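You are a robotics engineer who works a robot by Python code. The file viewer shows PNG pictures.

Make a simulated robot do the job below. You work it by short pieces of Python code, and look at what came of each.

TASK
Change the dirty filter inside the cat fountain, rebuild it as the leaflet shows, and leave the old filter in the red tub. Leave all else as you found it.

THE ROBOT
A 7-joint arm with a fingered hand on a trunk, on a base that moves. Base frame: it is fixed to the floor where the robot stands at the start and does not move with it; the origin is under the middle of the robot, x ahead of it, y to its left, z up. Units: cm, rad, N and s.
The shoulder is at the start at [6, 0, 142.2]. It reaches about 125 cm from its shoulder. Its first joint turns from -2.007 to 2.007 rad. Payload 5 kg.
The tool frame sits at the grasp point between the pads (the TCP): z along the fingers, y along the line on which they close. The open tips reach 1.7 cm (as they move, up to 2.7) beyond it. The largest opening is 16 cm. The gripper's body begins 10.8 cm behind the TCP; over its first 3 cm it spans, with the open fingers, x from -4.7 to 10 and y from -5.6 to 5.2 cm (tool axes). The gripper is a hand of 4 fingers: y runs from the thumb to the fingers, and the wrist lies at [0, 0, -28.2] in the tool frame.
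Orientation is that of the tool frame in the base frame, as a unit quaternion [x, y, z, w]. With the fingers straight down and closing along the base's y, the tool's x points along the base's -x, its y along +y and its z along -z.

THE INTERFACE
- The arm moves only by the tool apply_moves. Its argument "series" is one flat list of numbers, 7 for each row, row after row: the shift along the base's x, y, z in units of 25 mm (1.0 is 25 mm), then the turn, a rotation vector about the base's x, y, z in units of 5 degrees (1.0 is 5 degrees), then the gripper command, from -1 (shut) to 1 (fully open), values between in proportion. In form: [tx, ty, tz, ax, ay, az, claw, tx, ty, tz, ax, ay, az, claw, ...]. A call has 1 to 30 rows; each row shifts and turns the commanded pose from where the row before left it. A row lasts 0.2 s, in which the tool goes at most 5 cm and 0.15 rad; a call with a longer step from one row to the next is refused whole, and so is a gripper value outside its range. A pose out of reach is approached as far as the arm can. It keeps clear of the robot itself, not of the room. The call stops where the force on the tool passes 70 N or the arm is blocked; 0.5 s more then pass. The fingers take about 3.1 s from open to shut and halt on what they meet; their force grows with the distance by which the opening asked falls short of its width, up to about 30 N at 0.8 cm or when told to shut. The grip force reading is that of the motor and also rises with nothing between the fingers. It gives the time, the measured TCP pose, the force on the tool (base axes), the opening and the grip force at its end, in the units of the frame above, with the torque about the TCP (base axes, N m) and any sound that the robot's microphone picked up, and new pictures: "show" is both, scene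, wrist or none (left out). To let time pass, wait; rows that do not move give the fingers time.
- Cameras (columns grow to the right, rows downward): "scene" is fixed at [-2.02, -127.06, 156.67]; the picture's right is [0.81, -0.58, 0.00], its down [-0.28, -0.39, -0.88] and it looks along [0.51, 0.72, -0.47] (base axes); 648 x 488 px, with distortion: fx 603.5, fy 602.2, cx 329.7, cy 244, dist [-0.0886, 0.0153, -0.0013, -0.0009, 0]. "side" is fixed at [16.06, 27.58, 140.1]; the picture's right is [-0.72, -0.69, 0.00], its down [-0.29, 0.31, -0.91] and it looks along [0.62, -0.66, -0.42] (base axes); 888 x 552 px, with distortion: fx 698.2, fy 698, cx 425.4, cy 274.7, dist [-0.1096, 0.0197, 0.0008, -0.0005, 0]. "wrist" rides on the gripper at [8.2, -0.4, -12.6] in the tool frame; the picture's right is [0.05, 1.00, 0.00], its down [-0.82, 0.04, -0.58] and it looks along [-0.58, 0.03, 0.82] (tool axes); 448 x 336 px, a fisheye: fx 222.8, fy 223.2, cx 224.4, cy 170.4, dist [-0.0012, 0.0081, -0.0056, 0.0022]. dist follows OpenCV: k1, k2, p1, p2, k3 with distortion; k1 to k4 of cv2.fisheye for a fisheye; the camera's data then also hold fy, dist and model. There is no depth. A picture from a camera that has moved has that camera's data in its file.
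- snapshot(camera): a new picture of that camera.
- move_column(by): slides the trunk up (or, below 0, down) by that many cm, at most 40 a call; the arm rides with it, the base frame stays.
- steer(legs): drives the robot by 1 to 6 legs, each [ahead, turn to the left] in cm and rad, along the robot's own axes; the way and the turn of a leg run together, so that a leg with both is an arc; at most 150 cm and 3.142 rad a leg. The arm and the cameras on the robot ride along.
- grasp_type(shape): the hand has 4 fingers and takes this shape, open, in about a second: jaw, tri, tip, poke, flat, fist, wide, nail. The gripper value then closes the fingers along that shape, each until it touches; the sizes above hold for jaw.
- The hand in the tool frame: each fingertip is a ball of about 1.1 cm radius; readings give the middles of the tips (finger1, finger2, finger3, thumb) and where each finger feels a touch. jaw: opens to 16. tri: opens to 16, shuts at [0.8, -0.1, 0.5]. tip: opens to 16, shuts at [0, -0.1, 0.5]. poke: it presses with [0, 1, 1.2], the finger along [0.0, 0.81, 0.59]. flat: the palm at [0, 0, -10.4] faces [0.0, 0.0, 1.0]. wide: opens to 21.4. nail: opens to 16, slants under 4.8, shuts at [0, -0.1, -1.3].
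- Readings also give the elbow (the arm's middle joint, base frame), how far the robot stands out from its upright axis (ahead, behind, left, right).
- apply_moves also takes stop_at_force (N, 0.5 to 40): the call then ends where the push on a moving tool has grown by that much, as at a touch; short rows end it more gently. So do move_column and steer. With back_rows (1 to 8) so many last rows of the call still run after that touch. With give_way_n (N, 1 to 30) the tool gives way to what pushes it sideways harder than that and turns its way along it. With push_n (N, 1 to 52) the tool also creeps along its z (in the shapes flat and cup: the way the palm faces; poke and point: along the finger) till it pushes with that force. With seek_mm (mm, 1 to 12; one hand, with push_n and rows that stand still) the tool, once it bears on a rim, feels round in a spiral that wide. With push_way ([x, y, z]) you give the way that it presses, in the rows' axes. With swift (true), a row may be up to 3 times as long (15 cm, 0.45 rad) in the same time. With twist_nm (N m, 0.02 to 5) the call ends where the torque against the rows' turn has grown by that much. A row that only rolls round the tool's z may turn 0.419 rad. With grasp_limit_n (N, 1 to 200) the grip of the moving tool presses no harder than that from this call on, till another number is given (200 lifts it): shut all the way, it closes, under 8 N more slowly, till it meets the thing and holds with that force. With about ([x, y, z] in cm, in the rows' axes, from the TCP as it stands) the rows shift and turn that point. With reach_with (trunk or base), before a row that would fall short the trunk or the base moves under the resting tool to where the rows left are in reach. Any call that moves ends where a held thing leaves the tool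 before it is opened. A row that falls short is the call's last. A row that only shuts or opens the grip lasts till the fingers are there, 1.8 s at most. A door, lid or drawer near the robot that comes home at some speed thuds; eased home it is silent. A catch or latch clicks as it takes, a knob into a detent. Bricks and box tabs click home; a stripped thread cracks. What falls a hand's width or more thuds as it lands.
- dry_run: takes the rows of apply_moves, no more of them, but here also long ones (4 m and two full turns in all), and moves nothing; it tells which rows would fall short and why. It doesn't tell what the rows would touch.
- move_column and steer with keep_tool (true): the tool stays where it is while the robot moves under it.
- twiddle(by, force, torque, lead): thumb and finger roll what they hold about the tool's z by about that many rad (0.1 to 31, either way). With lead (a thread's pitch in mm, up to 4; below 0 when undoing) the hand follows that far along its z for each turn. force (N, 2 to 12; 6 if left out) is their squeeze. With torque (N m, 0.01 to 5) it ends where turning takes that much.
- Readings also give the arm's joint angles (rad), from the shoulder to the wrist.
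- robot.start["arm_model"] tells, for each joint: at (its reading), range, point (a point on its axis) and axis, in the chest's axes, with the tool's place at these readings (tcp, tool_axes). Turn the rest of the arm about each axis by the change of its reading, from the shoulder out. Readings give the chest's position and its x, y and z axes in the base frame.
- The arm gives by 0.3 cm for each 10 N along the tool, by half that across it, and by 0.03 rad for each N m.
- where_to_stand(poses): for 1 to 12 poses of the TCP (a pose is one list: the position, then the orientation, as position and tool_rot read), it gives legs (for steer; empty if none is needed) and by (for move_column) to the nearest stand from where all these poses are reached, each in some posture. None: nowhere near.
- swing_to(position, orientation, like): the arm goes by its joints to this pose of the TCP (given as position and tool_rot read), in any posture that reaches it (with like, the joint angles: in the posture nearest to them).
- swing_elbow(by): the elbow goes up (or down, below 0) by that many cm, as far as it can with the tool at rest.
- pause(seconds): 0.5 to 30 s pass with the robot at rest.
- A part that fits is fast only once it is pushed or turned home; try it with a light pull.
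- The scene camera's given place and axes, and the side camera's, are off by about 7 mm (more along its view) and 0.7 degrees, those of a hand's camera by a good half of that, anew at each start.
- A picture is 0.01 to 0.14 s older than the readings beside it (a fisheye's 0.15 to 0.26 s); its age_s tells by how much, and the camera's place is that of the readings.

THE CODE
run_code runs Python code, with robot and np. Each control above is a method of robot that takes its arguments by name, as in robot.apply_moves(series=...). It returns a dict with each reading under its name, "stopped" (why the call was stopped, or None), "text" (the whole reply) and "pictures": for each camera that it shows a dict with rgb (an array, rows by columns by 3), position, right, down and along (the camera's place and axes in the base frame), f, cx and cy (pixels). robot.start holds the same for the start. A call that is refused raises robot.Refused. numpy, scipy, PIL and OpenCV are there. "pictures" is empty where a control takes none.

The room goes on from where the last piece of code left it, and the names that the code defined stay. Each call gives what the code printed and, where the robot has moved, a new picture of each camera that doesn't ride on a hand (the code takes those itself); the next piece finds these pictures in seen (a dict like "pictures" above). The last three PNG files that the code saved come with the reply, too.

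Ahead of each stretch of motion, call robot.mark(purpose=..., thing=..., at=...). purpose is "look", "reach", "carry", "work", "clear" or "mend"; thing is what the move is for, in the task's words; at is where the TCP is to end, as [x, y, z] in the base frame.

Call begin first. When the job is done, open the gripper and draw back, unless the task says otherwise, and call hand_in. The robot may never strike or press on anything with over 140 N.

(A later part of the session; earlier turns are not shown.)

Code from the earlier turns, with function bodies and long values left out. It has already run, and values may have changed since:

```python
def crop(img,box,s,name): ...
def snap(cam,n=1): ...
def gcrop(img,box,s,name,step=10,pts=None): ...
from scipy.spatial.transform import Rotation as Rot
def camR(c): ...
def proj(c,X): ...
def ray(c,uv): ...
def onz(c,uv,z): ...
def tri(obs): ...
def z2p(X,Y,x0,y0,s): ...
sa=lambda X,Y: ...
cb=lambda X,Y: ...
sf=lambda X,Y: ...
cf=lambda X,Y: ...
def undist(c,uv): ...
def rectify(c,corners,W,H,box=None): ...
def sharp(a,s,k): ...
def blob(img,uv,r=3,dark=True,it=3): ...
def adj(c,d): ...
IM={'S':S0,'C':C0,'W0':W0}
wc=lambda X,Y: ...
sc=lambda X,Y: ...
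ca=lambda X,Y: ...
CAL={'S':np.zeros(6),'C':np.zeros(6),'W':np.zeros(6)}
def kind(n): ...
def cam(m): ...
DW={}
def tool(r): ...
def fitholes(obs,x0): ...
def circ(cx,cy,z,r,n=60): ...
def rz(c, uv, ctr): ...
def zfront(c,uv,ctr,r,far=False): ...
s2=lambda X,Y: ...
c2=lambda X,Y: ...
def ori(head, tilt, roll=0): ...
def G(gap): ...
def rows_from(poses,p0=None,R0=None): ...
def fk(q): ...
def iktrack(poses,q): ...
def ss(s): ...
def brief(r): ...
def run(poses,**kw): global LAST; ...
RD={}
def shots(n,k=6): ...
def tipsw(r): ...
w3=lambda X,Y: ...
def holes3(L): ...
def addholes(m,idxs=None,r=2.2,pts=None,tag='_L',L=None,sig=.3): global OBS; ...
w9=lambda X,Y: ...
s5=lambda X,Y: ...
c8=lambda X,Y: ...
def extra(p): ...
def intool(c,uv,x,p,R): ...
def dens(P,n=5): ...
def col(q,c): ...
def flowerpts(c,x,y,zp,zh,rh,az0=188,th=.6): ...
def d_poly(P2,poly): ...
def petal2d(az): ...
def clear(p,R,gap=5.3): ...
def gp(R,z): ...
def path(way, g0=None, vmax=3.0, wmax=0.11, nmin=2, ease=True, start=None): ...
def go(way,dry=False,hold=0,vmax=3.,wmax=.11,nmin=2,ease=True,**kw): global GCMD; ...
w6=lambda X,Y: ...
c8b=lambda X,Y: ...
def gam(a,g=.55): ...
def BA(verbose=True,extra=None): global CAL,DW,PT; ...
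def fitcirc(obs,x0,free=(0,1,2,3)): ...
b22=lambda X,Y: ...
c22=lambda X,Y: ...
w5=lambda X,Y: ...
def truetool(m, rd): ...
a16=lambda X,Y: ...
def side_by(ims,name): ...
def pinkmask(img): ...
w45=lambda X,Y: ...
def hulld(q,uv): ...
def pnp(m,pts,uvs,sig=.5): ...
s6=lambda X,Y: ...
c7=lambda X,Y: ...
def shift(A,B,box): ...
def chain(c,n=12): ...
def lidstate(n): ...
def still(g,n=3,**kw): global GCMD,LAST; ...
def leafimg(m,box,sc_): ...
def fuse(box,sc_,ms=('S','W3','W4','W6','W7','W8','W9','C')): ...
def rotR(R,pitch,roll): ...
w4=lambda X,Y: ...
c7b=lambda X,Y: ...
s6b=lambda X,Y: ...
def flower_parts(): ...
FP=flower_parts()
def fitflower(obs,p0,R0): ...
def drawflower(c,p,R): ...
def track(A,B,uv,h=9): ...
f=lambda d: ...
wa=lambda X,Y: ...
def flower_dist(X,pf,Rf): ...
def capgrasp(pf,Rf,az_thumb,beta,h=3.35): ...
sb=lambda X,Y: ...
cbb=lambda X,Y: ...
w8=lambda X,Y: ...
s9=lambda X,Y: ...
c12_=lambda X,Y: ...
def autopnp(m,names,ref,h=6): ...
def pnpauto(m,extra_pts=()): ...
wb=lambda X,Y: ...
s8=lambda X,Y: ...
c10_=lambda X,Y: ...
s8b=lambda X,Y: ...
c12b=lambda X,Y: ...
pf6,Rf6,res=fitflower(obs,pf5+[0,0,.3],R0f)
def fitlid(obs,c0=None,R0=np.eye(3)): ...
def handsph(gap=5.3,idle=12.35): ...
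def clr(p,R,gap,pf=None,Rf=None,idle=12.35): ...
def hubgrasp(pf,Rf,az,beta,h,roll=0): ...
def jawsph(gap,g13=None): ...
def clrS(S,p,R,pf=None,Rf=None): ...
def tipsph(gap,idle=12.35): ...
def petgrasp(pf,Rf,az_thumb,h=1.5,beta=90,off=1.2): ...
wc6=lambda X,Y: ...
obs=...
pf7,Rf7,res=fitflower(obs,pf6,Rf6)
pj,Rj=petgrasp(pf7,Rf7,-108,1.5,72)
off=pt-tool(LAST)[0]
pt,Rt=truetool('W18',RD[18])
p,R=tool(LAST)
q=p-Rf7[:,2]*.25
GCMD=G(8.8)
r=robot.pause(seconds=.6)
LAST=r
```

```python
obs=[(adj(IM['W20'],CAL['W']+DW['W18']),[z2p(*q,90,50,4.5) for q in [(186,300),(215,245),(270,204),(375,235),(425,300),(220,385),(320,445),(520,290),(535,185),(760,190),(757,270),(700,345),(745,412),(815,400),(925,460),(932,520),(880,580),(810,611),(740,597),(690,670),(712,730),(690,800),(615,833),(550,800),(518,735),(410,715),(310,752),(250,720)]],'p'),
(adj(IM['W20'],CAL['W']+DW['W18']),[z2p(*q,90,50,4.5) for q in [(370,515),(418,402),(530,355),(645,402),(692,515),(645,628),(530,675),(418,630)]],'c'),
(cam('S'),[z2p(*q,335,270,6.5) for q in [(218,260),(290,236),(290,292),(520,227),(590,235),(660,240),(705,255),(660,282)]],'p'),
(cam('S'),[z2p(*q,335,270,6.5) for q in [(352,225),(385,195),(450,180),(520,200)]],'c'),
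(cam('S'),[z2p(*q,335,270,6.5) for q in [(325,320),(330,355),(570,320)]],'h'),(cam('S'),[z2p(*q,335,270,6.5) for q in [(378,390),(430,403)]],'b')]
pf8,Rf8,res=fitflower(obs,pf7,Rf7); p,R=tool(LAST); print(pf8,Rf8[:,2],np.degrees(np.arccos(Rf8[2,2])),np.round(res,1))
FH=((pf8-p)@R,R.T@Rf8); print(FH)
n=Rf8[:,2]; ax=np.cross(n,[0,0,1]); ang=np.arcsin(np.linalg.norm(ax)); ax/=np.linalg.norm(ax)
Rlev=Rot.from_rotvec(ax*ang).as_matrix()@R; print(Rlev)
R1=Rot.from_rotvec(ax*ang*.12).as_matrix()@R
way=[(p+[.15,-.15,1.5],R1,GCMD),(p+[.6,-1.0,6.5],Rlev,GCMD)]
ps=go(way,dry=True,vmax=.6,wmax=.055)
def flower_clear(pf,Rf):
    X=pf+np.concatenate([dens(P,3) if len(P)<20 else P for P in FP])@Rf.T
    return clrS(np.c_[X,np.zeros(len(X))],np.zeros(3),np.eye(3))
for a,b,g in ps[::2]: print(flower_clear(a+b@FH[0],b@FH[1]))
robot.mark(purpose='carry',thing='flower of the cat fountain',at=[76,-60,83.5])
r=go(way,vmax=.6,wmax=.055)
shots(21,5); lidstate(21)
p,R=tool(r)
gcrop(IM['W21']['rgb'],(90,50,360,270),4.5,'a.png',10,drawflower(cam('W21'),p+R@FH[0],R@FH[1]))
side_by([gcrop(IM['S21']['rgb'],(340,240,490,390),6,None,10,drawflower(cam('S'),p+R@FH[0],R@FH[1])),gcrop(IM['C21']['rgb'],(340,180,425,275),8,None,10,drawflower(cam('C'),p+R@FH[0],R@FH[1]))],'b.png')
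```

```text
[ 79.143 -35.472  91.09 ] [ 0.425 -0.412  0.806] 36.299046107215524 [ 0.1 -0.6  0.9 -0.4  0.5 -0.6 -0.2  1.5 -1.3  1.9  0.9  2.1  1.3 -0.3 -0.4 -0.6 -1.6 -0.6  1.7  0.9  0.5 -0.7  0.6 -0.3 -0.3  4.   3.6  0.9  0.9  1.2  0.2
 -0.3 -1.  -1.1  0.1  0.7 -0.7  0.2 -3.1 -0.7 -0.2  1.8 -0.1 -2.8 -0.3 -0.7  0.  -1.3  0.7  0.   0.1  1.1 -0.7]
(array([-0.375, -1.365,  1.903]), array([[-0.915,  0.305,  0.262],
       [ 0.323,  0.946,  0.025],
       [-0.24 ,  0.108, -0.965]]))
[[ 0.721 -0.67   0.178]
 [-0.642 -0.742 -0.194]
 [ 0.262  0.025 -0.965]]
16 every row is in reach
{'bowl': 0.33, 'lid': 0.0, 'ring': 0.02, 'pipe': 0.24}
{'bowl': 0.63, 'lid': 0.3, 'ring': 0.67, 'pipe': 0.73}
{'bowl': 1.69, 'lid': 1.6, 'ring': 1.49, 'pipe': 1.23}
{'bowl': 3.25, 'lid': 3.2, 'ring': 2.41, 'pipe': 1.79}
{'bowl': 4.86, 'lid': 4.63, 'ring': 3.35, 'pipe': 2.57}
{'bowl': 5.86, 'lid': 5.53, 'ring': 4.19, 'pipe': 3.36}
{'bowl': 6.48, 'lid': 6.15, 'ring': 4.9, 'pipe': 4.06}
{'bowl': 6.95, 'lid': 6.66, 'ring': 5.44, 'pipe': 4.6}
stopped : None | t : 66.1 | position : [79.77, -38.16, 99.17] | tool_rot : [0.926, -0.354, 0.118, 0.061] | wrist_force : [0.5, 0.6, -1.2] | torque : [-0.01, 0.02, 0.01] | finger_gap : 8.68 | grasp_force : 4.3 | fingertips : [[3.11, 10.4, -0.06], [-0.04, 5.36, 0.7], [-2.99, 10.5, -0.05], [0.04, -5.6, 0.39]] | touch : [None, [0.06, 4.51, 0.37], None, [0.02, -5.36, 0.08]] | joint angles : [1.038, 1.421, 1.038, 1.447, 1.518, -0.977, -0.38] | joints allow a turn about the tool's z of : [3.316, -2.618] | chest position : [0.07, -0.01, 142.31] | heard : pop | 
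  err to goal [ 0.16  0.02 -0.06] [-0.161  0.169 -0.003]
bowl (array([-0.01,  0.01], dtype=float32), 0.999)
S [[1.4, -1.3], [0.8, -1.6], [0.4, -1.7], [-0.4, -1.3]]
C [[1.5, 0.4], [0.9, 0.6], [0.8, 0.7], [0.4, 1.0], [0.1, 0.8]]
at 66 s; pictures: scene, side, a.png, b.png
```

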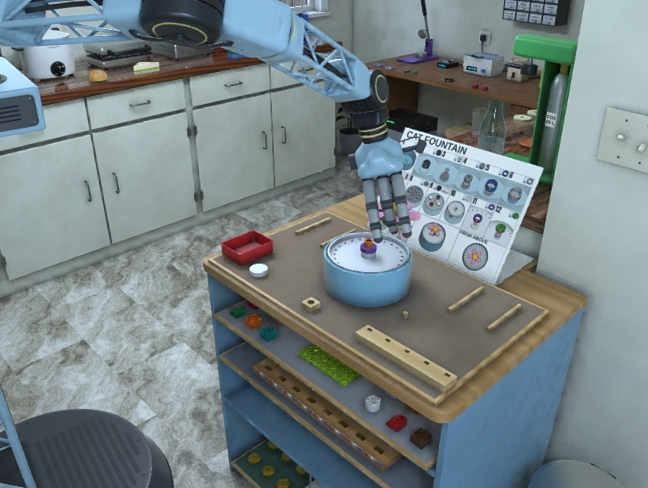

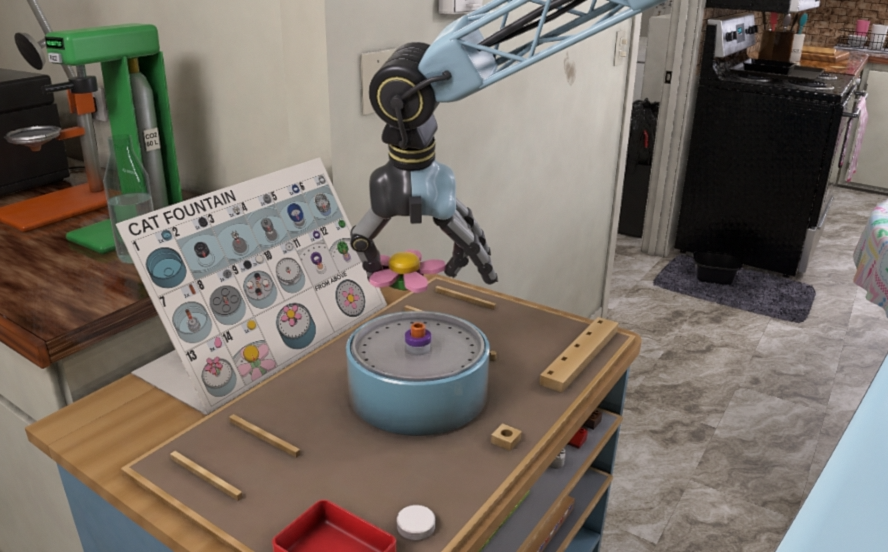

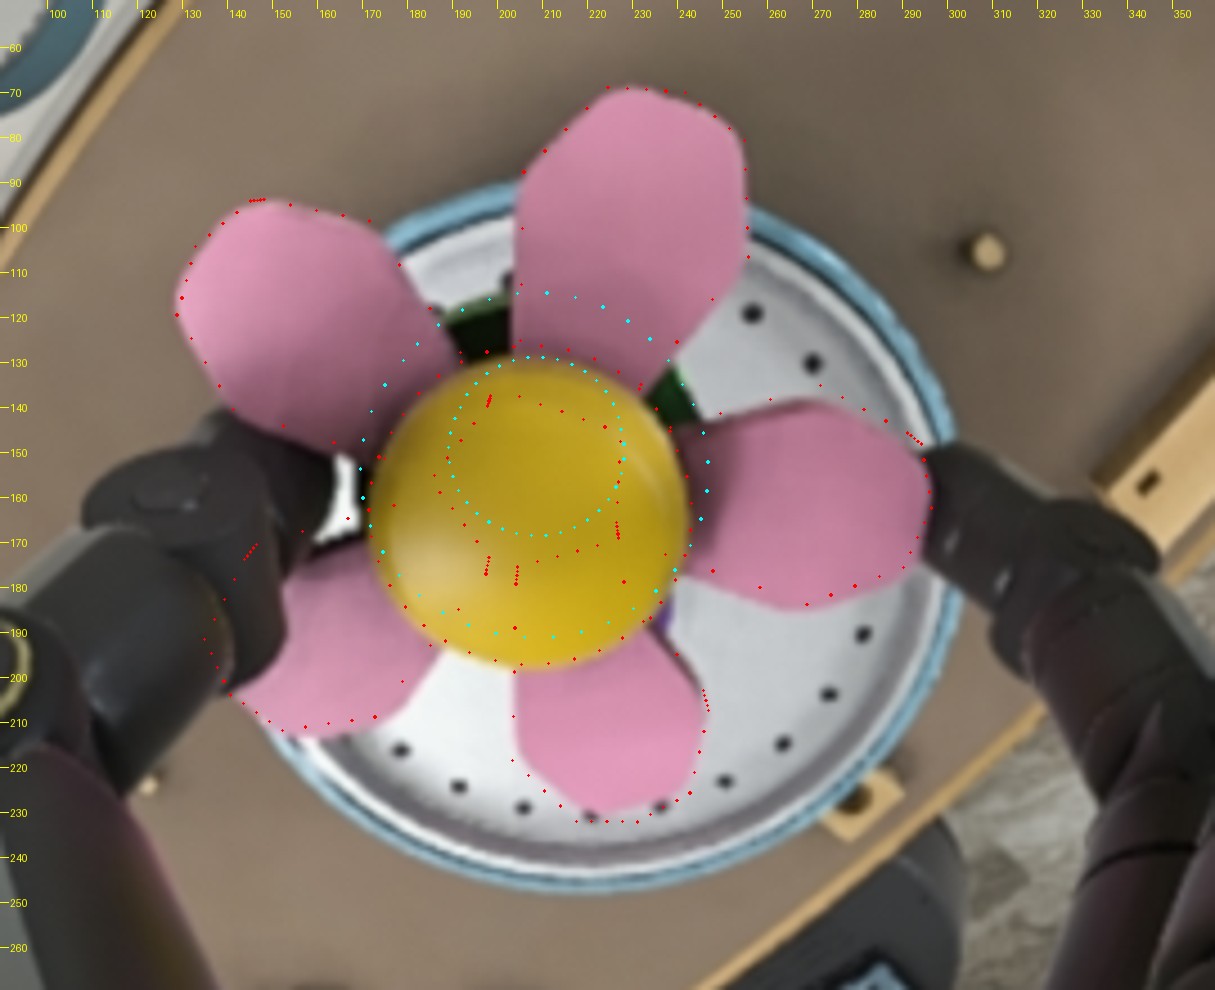

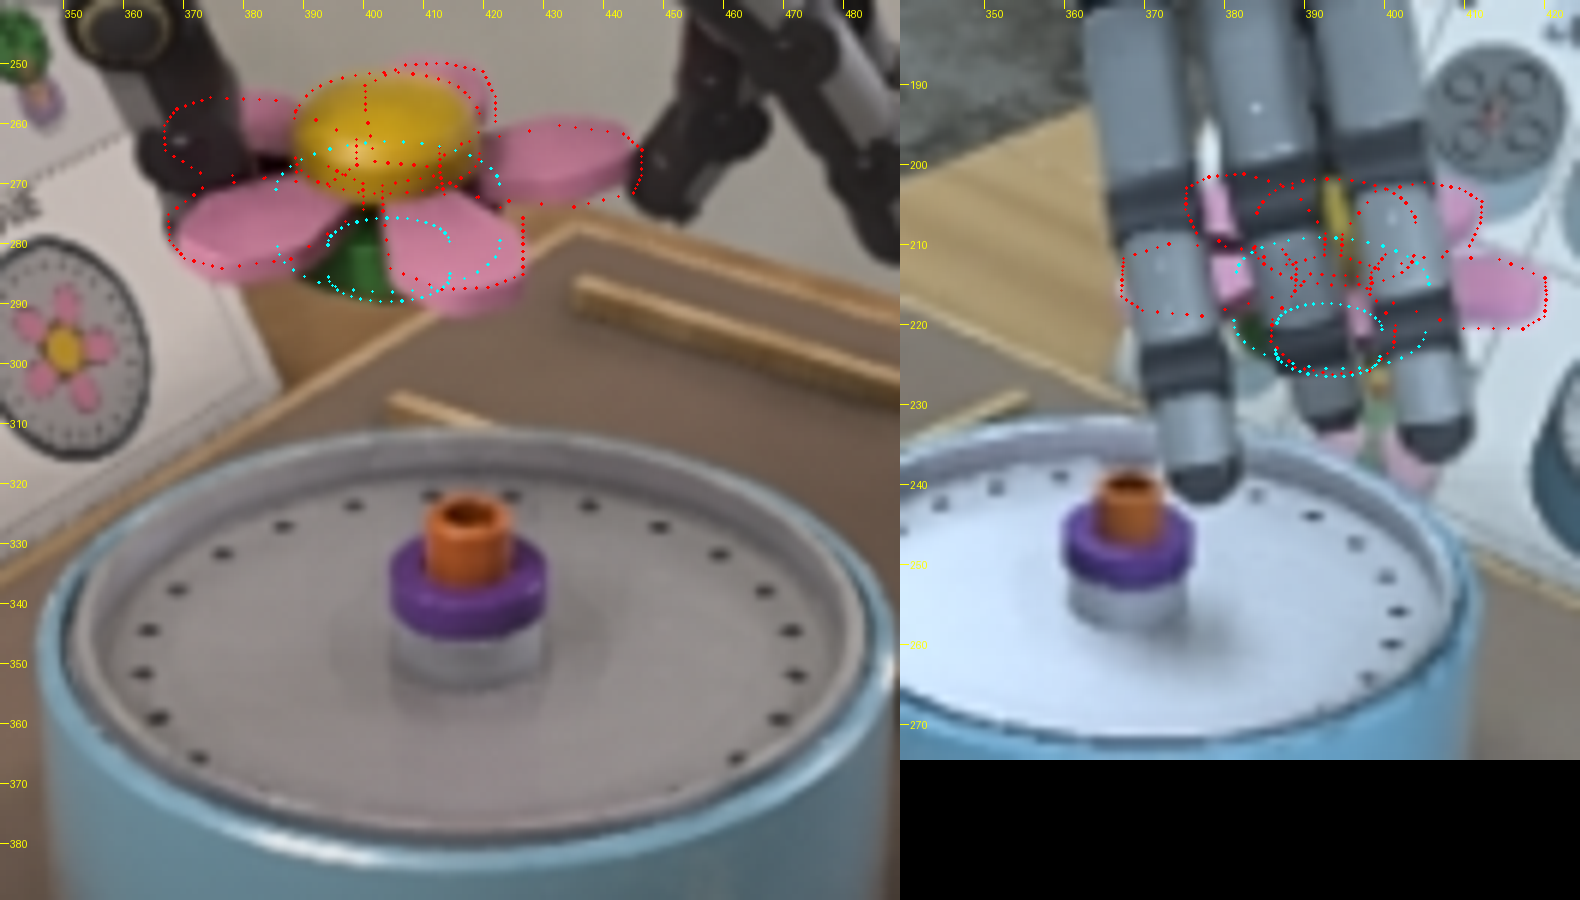

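```python
pnpauto('W21')
gcrop(IM['W21']['rgb'],(120,60,310,240),6.5,'a.png',10)
gcrop(snap('side',12)['rgb'],(360,243,455,298),15,'b.png',5)
```

```text
W21 4 [ 0.005 -0.035  0.009  0.002 -0.    -0.   ] 0.22674849108145168
at 66 s; pictures: a.png, b.png
```

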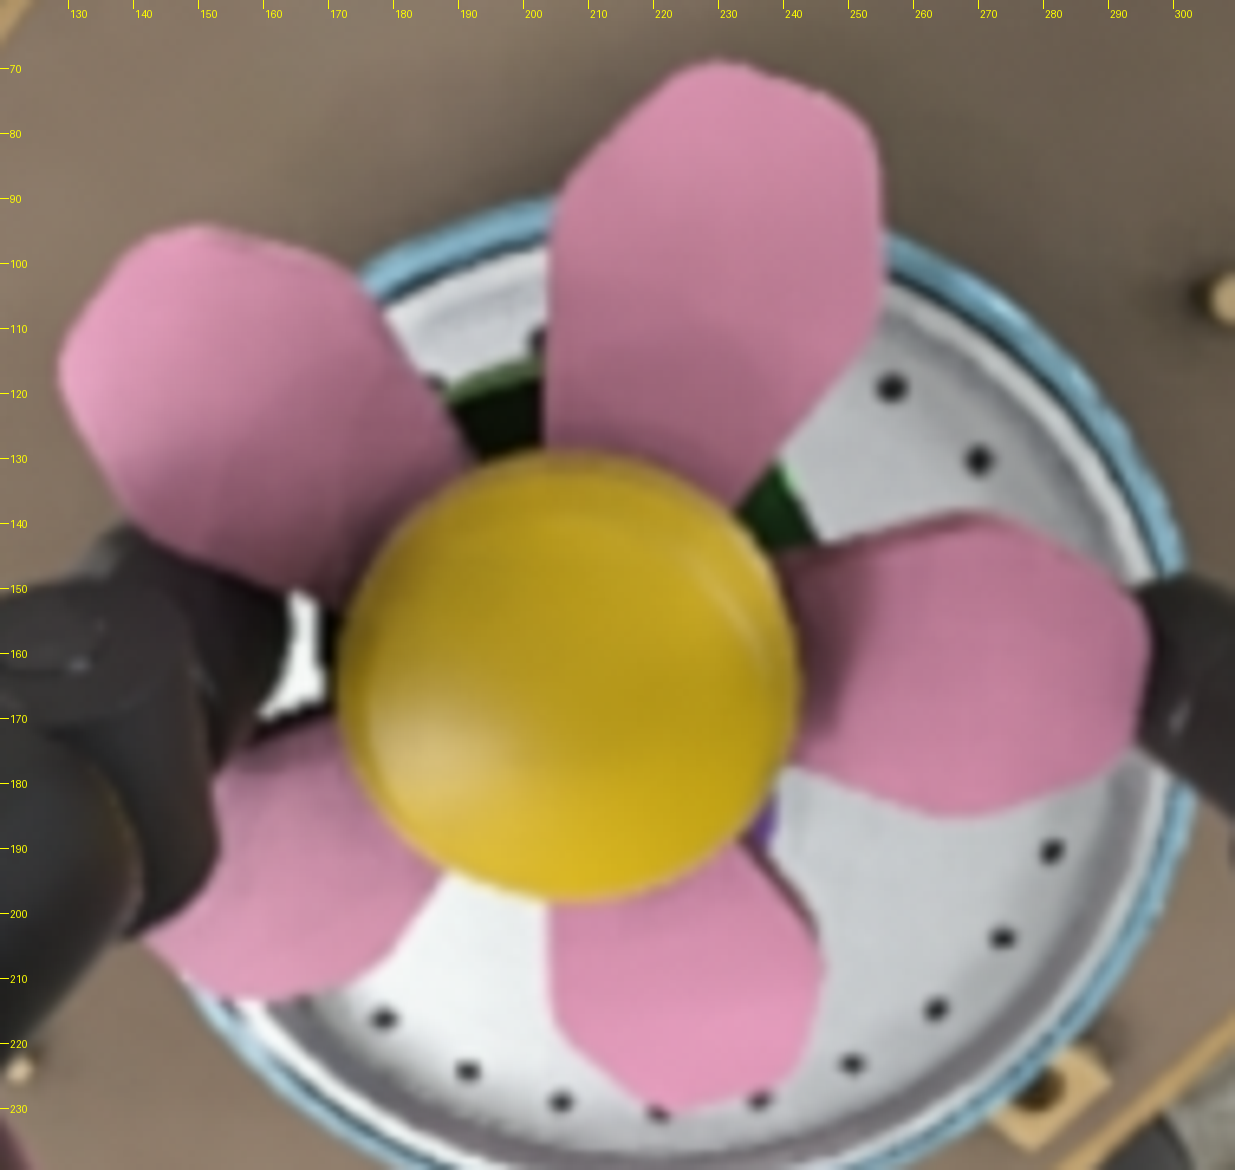

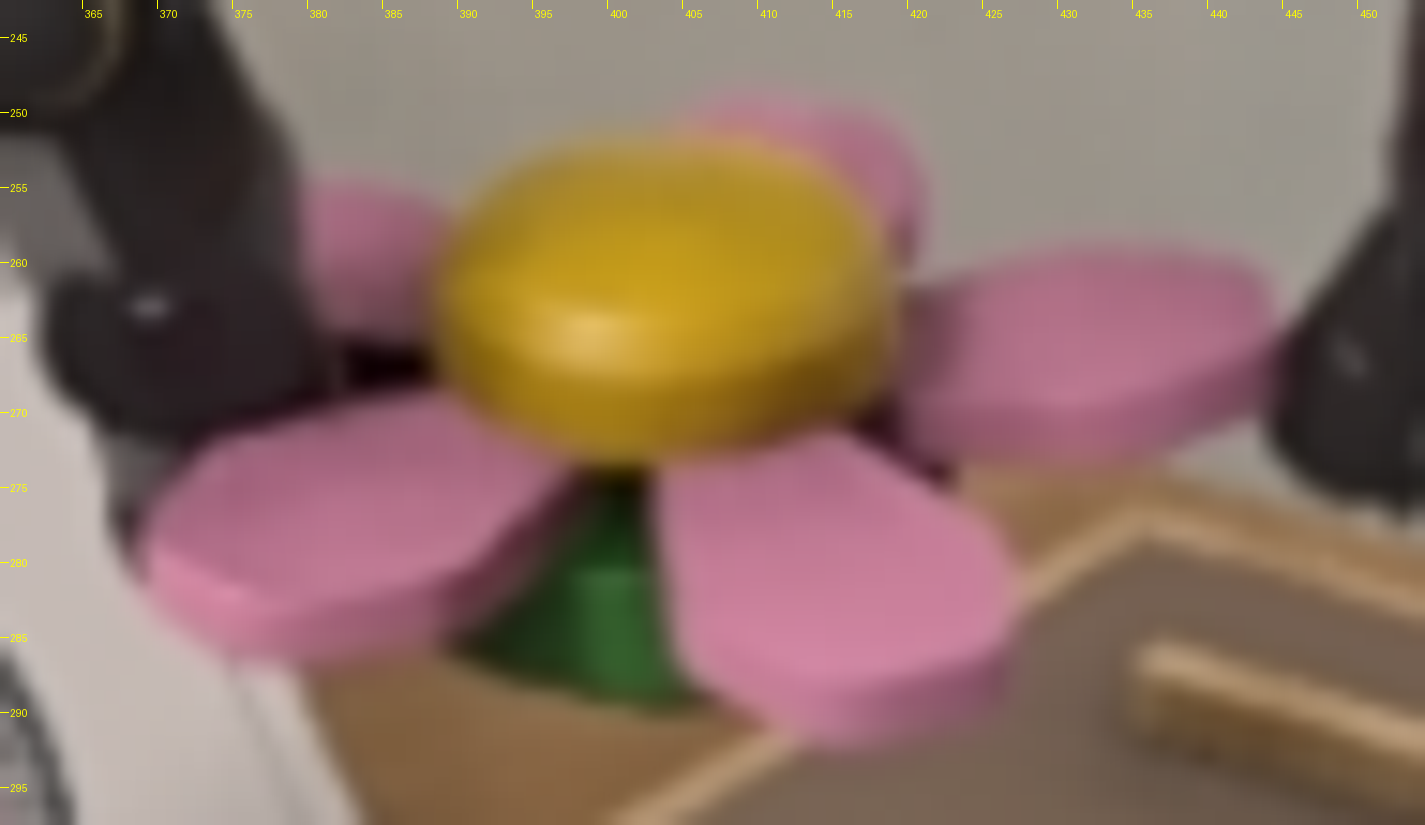

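```python
import inspect
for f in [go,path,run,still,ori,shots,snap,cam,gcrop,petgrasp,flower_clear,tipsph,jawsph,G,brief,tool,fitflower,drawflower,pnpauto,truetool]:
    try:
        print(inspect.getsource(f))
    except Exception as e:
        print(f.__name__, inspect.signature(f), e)
from PIL import Image
shots(22,3)
Image.fromarray(IM['S22']).save('s.png'); Image.fromarray(IM['C22']).save('c.png'); Image.fromarray(IM['W22']).resize((896,672)).save('w.png')
print(FH)
```

```text
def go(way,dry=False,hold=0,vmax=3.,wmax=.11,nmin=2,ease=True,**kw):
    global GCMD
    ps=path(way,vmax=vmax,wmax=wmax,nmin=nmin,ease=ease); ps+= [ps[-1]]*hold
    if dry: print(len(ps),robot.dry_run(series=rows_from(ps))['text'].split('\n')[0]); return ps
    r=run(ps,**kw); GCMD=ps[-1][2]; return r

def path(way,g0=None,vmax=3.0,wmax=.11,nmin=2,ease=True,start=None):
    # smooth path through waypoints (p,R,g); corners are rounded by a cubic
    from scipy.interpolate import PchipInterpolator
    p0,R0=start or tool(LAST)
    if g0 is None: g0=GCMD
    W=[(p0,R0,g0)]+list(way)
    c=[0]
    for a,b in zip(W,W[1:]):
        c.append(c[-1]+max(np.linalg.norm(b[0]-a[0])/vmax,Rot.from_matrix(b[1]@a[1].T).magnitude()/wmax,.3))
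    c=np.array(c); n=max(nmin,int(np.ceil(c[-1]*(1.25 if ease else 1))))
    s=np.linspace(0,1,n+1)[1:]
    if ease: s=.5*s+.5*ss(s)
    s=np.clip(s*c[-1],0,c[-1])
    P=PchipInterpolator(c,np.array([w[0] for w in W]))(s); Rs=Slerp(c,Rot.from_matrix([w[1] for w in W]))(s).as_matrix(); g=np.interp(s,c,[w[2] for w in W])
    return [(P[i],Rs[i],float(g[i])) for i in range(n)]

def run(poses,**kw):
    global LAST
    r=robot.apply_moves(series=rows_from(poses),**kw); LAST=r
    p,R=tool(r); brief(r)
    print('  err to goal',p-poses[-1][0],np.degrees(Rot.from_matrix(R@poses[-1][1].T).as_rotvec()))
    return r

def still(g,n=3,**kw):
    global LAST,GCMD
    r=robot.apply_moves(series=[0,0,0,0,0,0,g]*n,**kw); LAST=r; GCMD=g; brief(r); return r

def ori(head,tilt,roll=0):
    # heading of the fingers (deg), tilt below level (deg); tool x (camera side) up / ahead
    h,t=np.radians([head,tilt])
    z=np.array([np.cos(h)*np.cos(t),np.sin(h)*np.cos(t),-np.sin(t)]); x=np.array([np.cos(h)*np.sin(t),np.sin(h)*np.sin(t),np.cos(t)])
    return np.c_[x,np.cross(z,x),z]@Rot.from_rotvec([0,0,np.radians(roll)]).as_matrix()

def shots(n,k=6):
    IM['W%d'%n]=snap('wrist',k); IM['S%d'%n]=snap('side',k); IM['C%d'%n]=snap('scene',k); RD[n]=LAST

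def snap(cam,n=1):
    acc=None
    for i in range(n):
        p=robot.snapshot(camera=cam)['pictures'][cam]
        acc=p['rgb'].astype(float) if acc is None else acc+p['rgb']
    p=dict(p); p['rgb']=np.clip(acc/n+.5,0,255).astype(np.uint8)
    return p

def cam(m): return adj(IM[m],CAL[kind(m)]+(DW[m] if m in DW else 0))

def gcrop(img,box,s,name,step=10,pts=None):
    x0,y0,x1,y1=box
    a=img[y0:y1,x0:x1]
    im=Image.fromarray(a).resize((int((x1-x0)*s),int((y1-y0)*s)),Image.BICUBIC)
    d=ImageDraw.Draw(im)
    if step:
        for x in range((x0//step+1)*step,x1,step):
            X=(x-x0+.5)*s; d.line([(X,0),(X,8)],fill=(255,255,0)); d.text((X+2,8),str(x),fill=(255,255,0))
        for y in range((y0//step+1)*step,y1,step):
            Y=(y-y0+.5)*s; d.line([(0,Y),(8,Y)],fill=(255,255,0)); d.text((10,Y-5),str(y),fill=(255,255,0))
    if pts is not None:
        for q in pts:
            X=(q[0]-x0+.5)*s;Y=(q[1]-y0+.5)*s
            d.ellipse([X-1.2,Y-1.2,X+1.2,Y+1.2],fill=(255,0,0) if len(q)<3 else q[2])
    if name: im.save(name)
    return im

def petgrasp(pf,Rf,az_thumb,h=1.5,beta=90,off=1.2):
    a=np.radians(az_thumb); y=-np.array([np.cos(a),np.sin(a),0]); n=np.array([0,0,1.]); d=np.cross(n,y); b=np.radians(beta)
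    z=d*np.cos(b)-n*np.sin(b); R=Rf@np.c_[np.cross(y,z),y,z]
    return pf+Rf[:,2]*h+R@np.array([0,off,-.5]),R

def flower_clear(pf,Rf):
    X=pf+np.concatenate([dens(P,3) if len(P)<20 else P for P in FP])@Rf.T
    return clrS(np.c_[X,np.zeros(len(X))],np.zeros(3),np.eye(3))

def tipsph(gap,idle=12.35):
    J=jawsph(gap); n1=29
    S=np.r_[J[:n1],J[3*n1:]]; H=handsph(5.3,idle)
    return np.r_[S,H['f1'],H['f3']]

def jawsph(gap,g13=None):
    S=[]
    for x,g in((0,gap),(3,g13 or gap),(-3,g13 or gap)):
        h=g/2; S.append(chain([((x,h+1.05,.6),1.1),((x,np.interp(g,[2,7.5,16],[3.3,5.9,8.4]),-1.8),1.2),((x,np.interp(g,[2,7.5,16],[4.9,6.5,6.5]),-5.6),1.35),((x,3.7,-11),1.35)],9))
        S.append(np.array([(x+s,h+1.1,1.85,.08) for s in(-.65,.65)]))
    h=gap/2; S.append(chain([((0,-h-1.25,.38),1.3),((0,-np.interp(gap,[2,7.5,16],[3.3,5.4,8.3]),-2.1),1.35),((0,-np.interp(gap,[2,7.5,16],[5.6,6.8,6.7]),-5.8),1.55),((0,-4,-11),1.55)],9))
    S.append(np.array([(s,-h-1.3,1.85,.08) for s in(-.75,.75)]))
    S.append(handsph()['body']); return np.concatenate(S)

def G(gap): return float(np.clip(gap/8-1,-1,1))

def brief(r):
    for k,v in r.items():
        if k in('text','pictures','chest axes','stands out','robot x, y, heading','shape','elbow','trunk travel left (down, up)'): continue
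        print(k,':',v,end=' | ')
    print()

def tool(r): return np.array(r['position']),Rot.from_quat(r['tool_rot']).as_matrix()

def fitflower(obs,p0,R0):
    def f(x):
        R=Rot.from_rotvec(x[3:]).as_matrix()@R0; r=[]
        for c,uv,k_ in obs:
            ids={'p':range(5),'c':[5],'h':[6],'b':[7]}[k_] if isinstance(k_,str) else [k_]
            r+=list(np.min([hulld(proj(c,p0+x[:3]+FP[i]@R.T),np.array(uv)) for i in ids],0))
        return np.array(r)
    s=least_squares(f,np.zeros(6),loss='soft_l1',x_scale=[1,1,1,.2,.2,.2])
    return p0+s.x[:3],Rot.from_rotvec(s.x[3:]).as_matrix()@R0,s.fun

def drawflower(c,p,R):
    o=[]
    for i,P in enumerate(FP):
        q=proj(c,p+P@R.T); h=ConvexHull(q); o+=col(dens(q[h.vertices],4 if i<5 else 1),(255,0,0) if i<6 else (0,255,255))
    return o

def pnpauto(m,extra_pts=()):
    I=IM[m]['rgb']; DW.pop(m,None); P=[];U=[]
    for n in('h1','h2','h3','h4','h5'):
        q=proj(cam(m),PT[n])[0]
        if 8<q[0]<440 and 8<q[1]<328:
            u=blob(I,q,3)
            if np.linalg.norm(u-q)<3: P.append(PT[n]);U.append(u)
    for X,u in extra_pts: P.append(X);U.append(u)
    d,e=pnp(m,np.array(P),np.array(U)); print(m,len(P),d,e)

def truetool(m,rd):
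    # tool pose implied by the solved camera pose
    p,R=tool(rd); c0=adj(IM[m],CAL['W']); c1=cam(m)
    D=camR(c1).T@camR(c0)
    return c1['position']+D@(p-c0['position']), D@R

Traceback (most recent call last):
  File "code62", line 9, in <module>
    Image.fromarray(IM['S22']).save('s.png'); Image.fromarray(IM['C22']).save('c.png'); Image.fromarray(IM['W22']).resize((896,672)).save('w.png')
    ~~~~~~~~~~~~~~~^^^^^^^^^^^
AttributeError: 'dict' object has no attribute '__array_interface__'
at 66 s; pictures: none, as the robot has not moved
```

```python
Image.fromarray(IM['S22']['rgb']).resize((1332,828),Image.BICUBIC).save('s.png'); Image.fromarray(IM['C22']['rgb']).resize((1296,976),Image.BICUBIC).save('c.png'); Image.fromarray(IM['W22']['rgb']).resize((1120,840),Image.BICUBIC).save('w.png')
print(FH); print(LAST['text'])
```

```text
(array([-0.375, -1.365,  1.903]), array([[-0.915,  0.305,  0.262],
       [ 0.323,  0.946,  0.025],
       [-0.24 ,  0.108, -0.965]]))
t: 66.1
position: [79.77, -38.16, 99.17]
tool_rot: [0.926, -0.354, 0.118, 0.061]
wrist_force: [0.5, 0.6, -1.2]
torque: [-0.01, 0.02, 0.01]
finger_gap: 8.68
grasp_force: 4.3
shape: tip
fingertips: [[3.11, 10.4, -0.06], [-0.04, 5.36, 0.7], [-2.99, 10.5, -0.05], [0.04, -5.6, 0.39]]
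touch: [-, [0.06, 4.51, 0.37], -, [0.02, -5.36, 0.08]]
joint angles: [1.038, 1.421, 1.038, 1.447, 1.518, -0.977, -0.38]
elbow: [34.37, -40.97, 147.52]
joints allow a turn about the tool's z of: [3.316, -2.618]
trunk travel left (down, up): [-77.8, 21.2]
robot x, y, heading: [-0.21, 0.1, -0.005]
stands out: [86.2, 31.0, 35.0, 49.8]
chest position: [0.07, -0.01, 142.31]
chest axes: [[1.0, 0.0, -0.0002], [0.0, 1.0, 0.0001], [0.0002, -0.0001, 1.0]]
heard: pop
at 66 s; pictures: s.png, c.png, w.png
```

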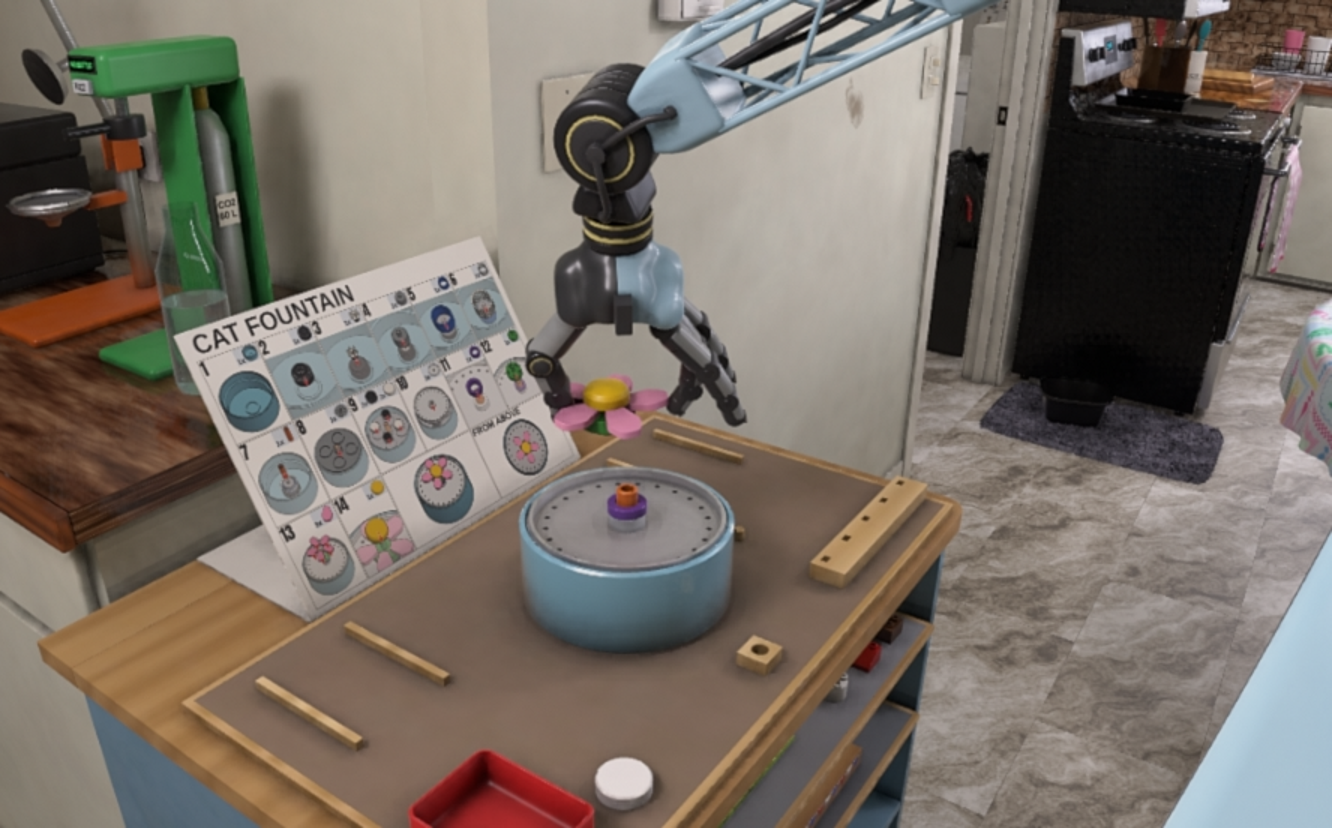

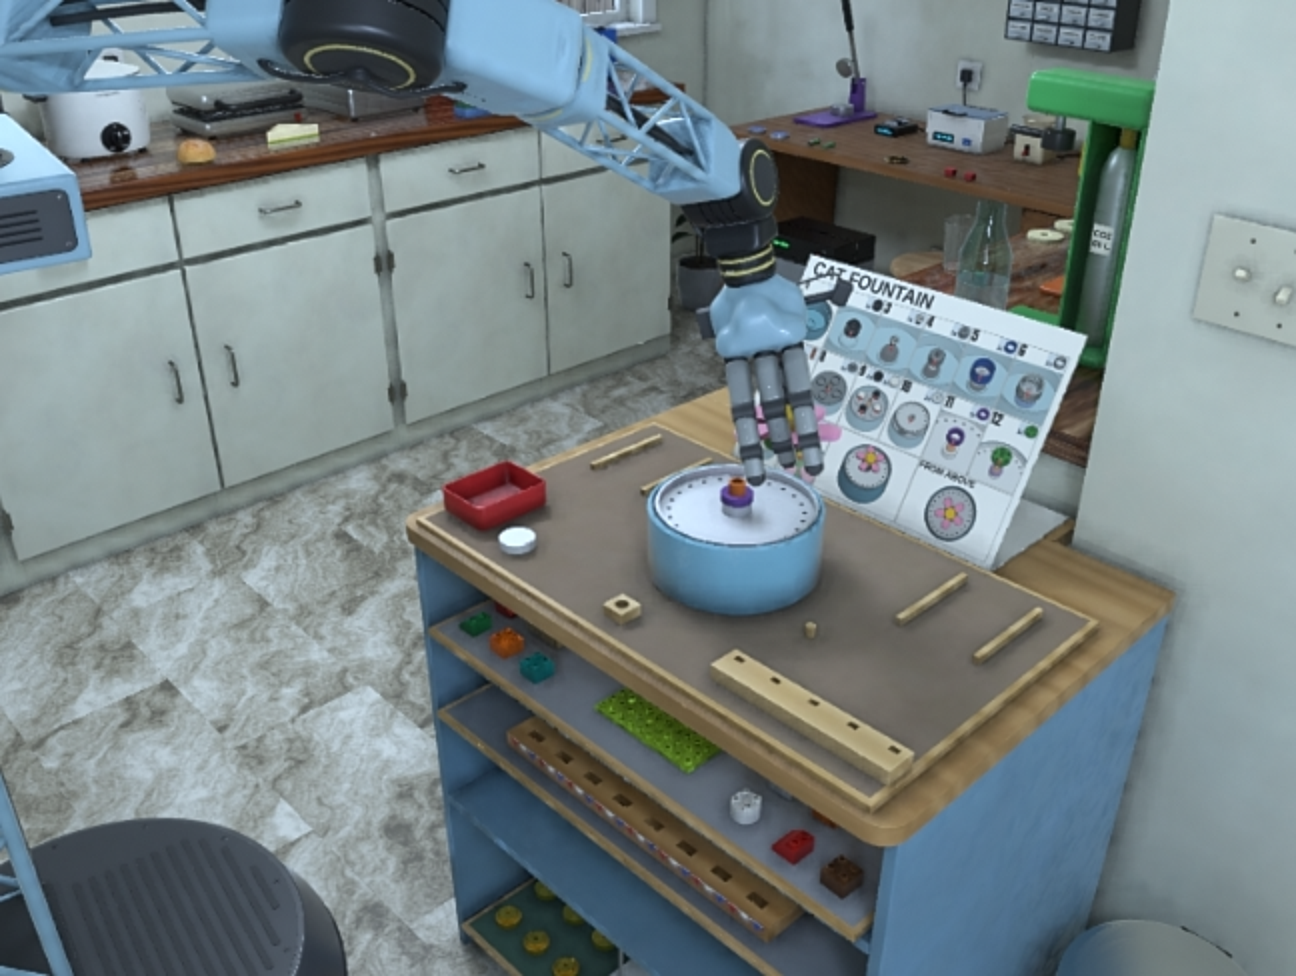

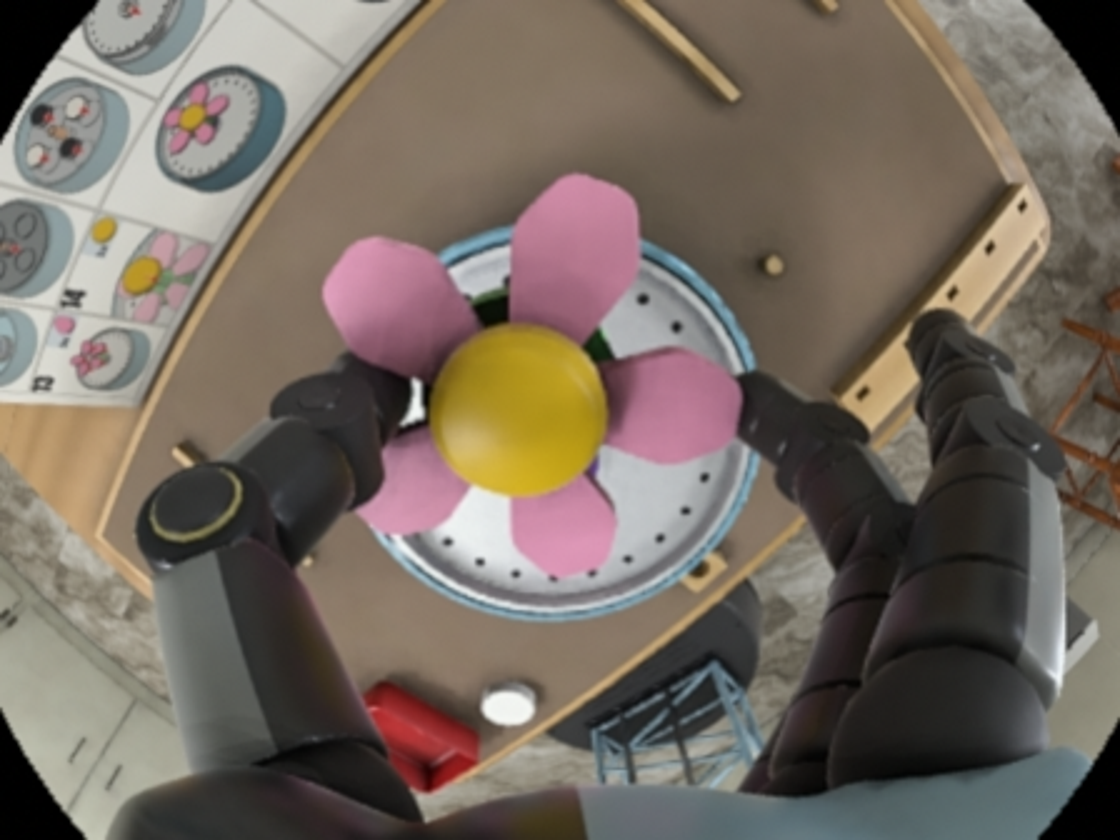

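```python
p,R=tool(LAST); pf=p+R@FH[0]; Rf=R@FH[1]; print(pf,Rf)
try: pnpauto('W22')
except Exception as e: print(e)
gcrop(IM['W22']['rgb'],(115,55,315,245),5,'w.png',pts=drawflower(cam('W22'),pf,Rf))
gcrop(IM['S22']['rgb'],(355,235,465,305),10,'s.png',pts=drawflower(cam('S'),pf,Rf))
gcrop(IM['C22']['rgb'],(365,190,435,250),12,'c.png',pts=drawflower(cam('C'),pf,Rf))
print(truetool('W22',LAST),p,R)
```

```text
[ 80.747 -37.281  97.196] [[-0.919 -0.394  0.003]
 [ 0.394 -0.919  0.003]
 [ 0.002  0.004  1.   ]]
W22 4 [ 0.005 -0.035  0.01   0.002 -0.    -0.   ] 0.22772500390809114
(array([ 79.811, -38.193,  99.141]), array([[ 0.721, -0.67 ,  0.177],
       [-0.641, -0.742, -0.197],
       [ 0.263,  0.029, -0.964]])) [ 79.77 -38.16  99.17] [[ 0.722 -0.67   0.175]
 [-0.641 -0.742 -0.196]
 [ 0.262  0.029 -0.965]]
at 66 s; pictures: w.png, s.png, c.png
```

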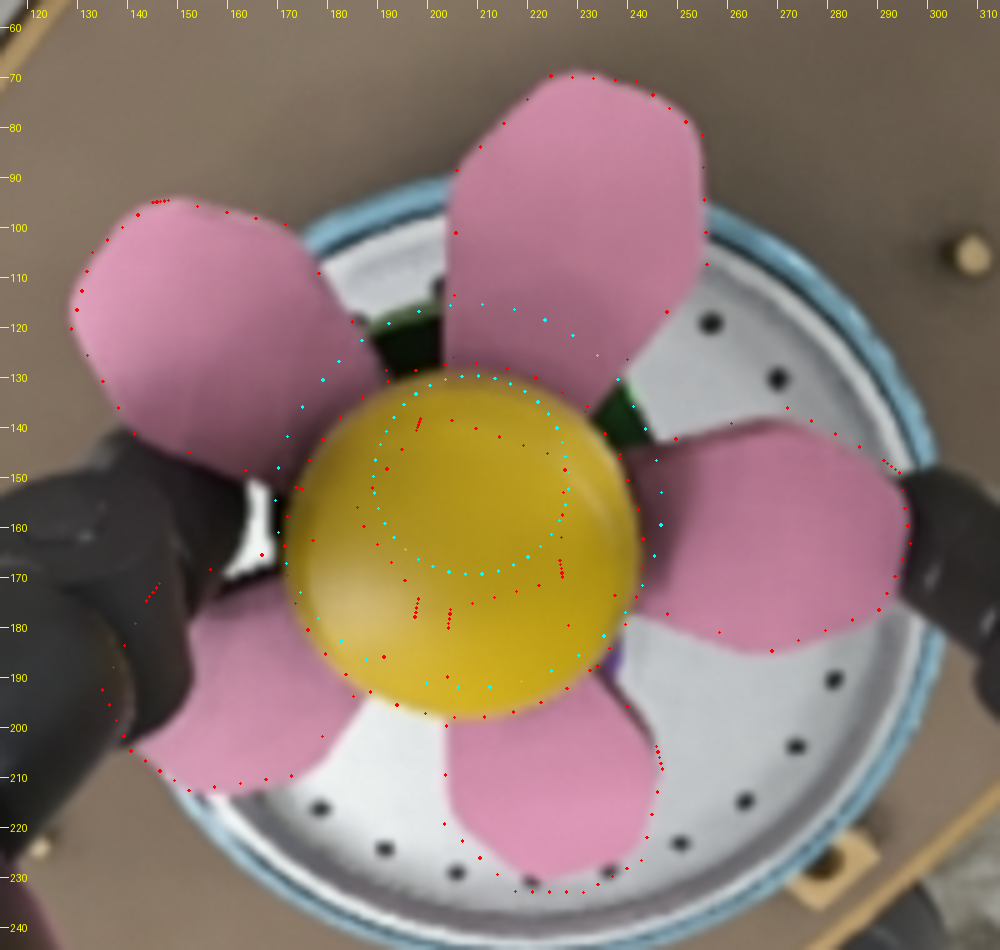

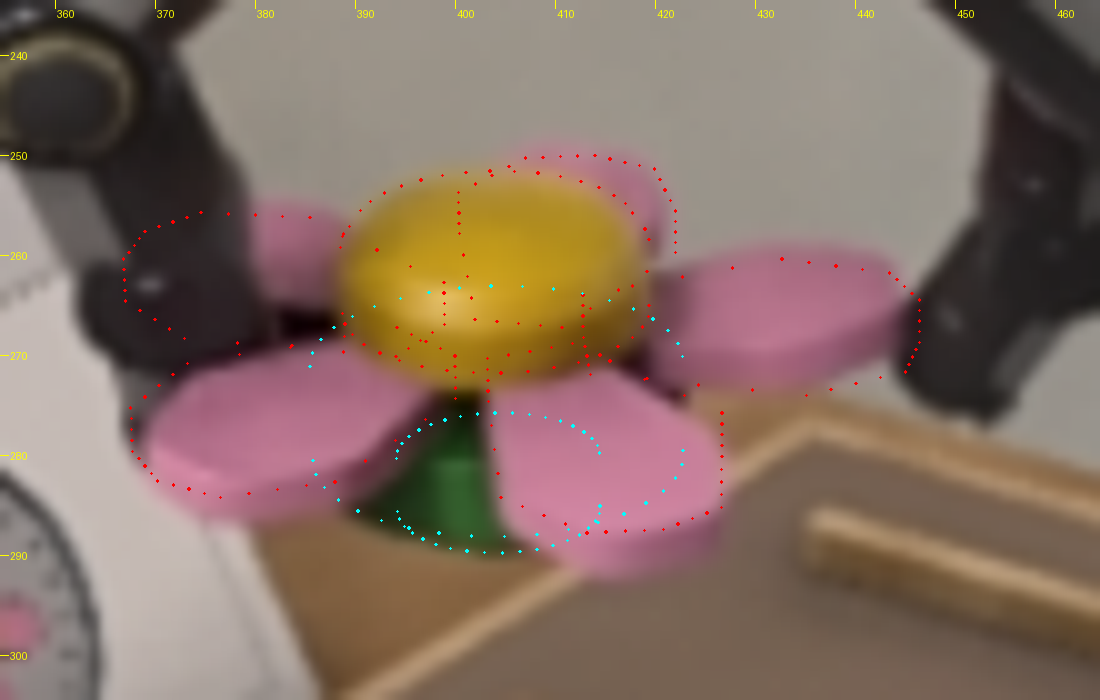

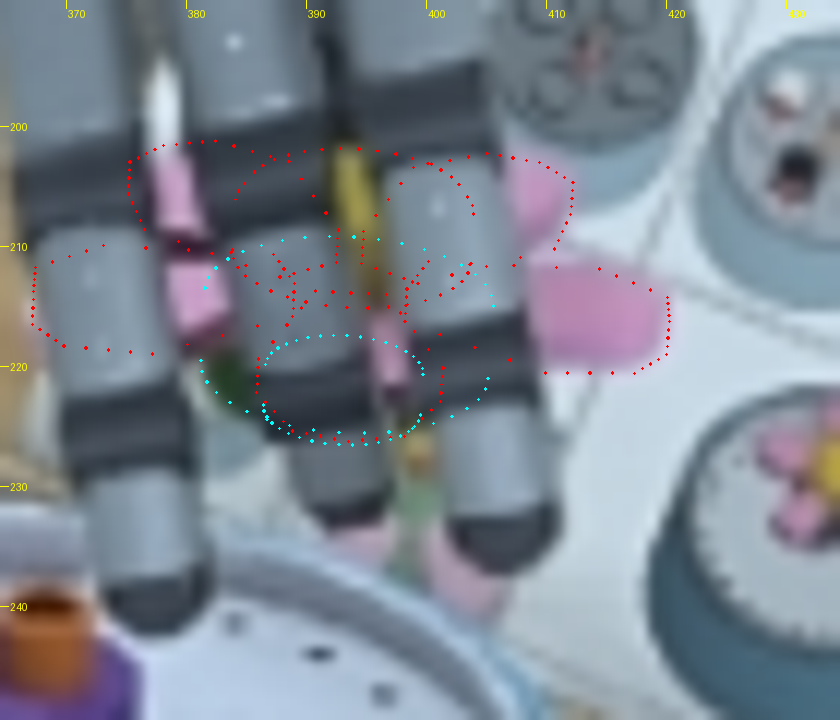

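```python
import cv2
def pinkedge(img,box,s=4,th=None):
    x0,y0,x1,y1=box
    a=cv2.resize(img[y0:y1,x0:x1],None,fx=s,fy=s,interpolation=cv2.INTER_CUBIC).astype(float)
    r,g,b=a[...,0],a[...,1],a[...,2]
    pk=np.minimum(r-g,(b-g)*2.2)
    m=(pk>(th or 22)).astype(np.uint8); m=cv2.morphologyEx(m,cv2.MORPH_OPEN,np.ones((5,5),np.uint8))
    ye=(r-b>70)&(g-b>45); dark=(a.mean(2)<62)
    bad=cv2.dilate((ye|dark).astype(np.uint8),np.ones((4*s+1,4*s+1),np.uint8))
    cs,_=cv2.findContours(m,cv2.RETR_EXTERNAL,cv2.CHAIN_APPROX_NONE); out=[]
    for c in cs:
        if cv2.contourArea(c)<30*s*s: continue
        for X,Y in c[::3*s,0]:
            if not bad[Y,X]: out.append(z2p(X+.5,Y+.5,x0,y0,s))
    return np.array(out)
eW=pinkedge(IM['W22']['rgb'],(115,55,315,245)); eS=pinkedge(IM['S22']['rgb'],(362,240,455,300))
capW=[z2p(X,Y,115,55,5) for X,Y in[(470,372),(560,400),(620,462),(641,540),(620,640),(560,695),(460,718),(370,693),(305,630),(284,550),(310,470),(380,398)]]
capS=[z2p(X,Y,355,235,10) for X,Y in[(500,172),(420,185),(360,225),(600,195),(635,235),(480,390)]]
hubS=[z2p(X,Y,355,235,10) for X,Y in[(380,527),(440,545),(490,552)]]
obs=[(cam('W22'),eW,'p'),(cam('S'),eS,'p'),(cam('W22'),capW,'c'),(cam('S'),capS,'c'),(cam('S'),hubS,'h')]
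pf2,Rf2,res=fitflower(obs,pf,Rf); print(pf2,Rf2,np.sqrt((res**2).mean()))
gcrop(IM['W22']['rgb'],(115,55,315,245),5,'w.png',pts=drawflower(cam('W22'),pf2,Rf2)+col(eW,(0,255,0)))
gcrop(IM['S22']['rgb'],(355,235,465,305),10,'s.png',pts=drawflower(cam('S'),pf2,Rf2)+col(eS,(0,255,0)))
```

```text
[ 80.727 -37.351  97.178] [[-0.919 -0.394 -0.009]
 [ 0.393 -0.917  0.063]
 [-0.033  0.054  0.998]] 3.42247055625145
at 66 s; pictures: w.png, s.png
```

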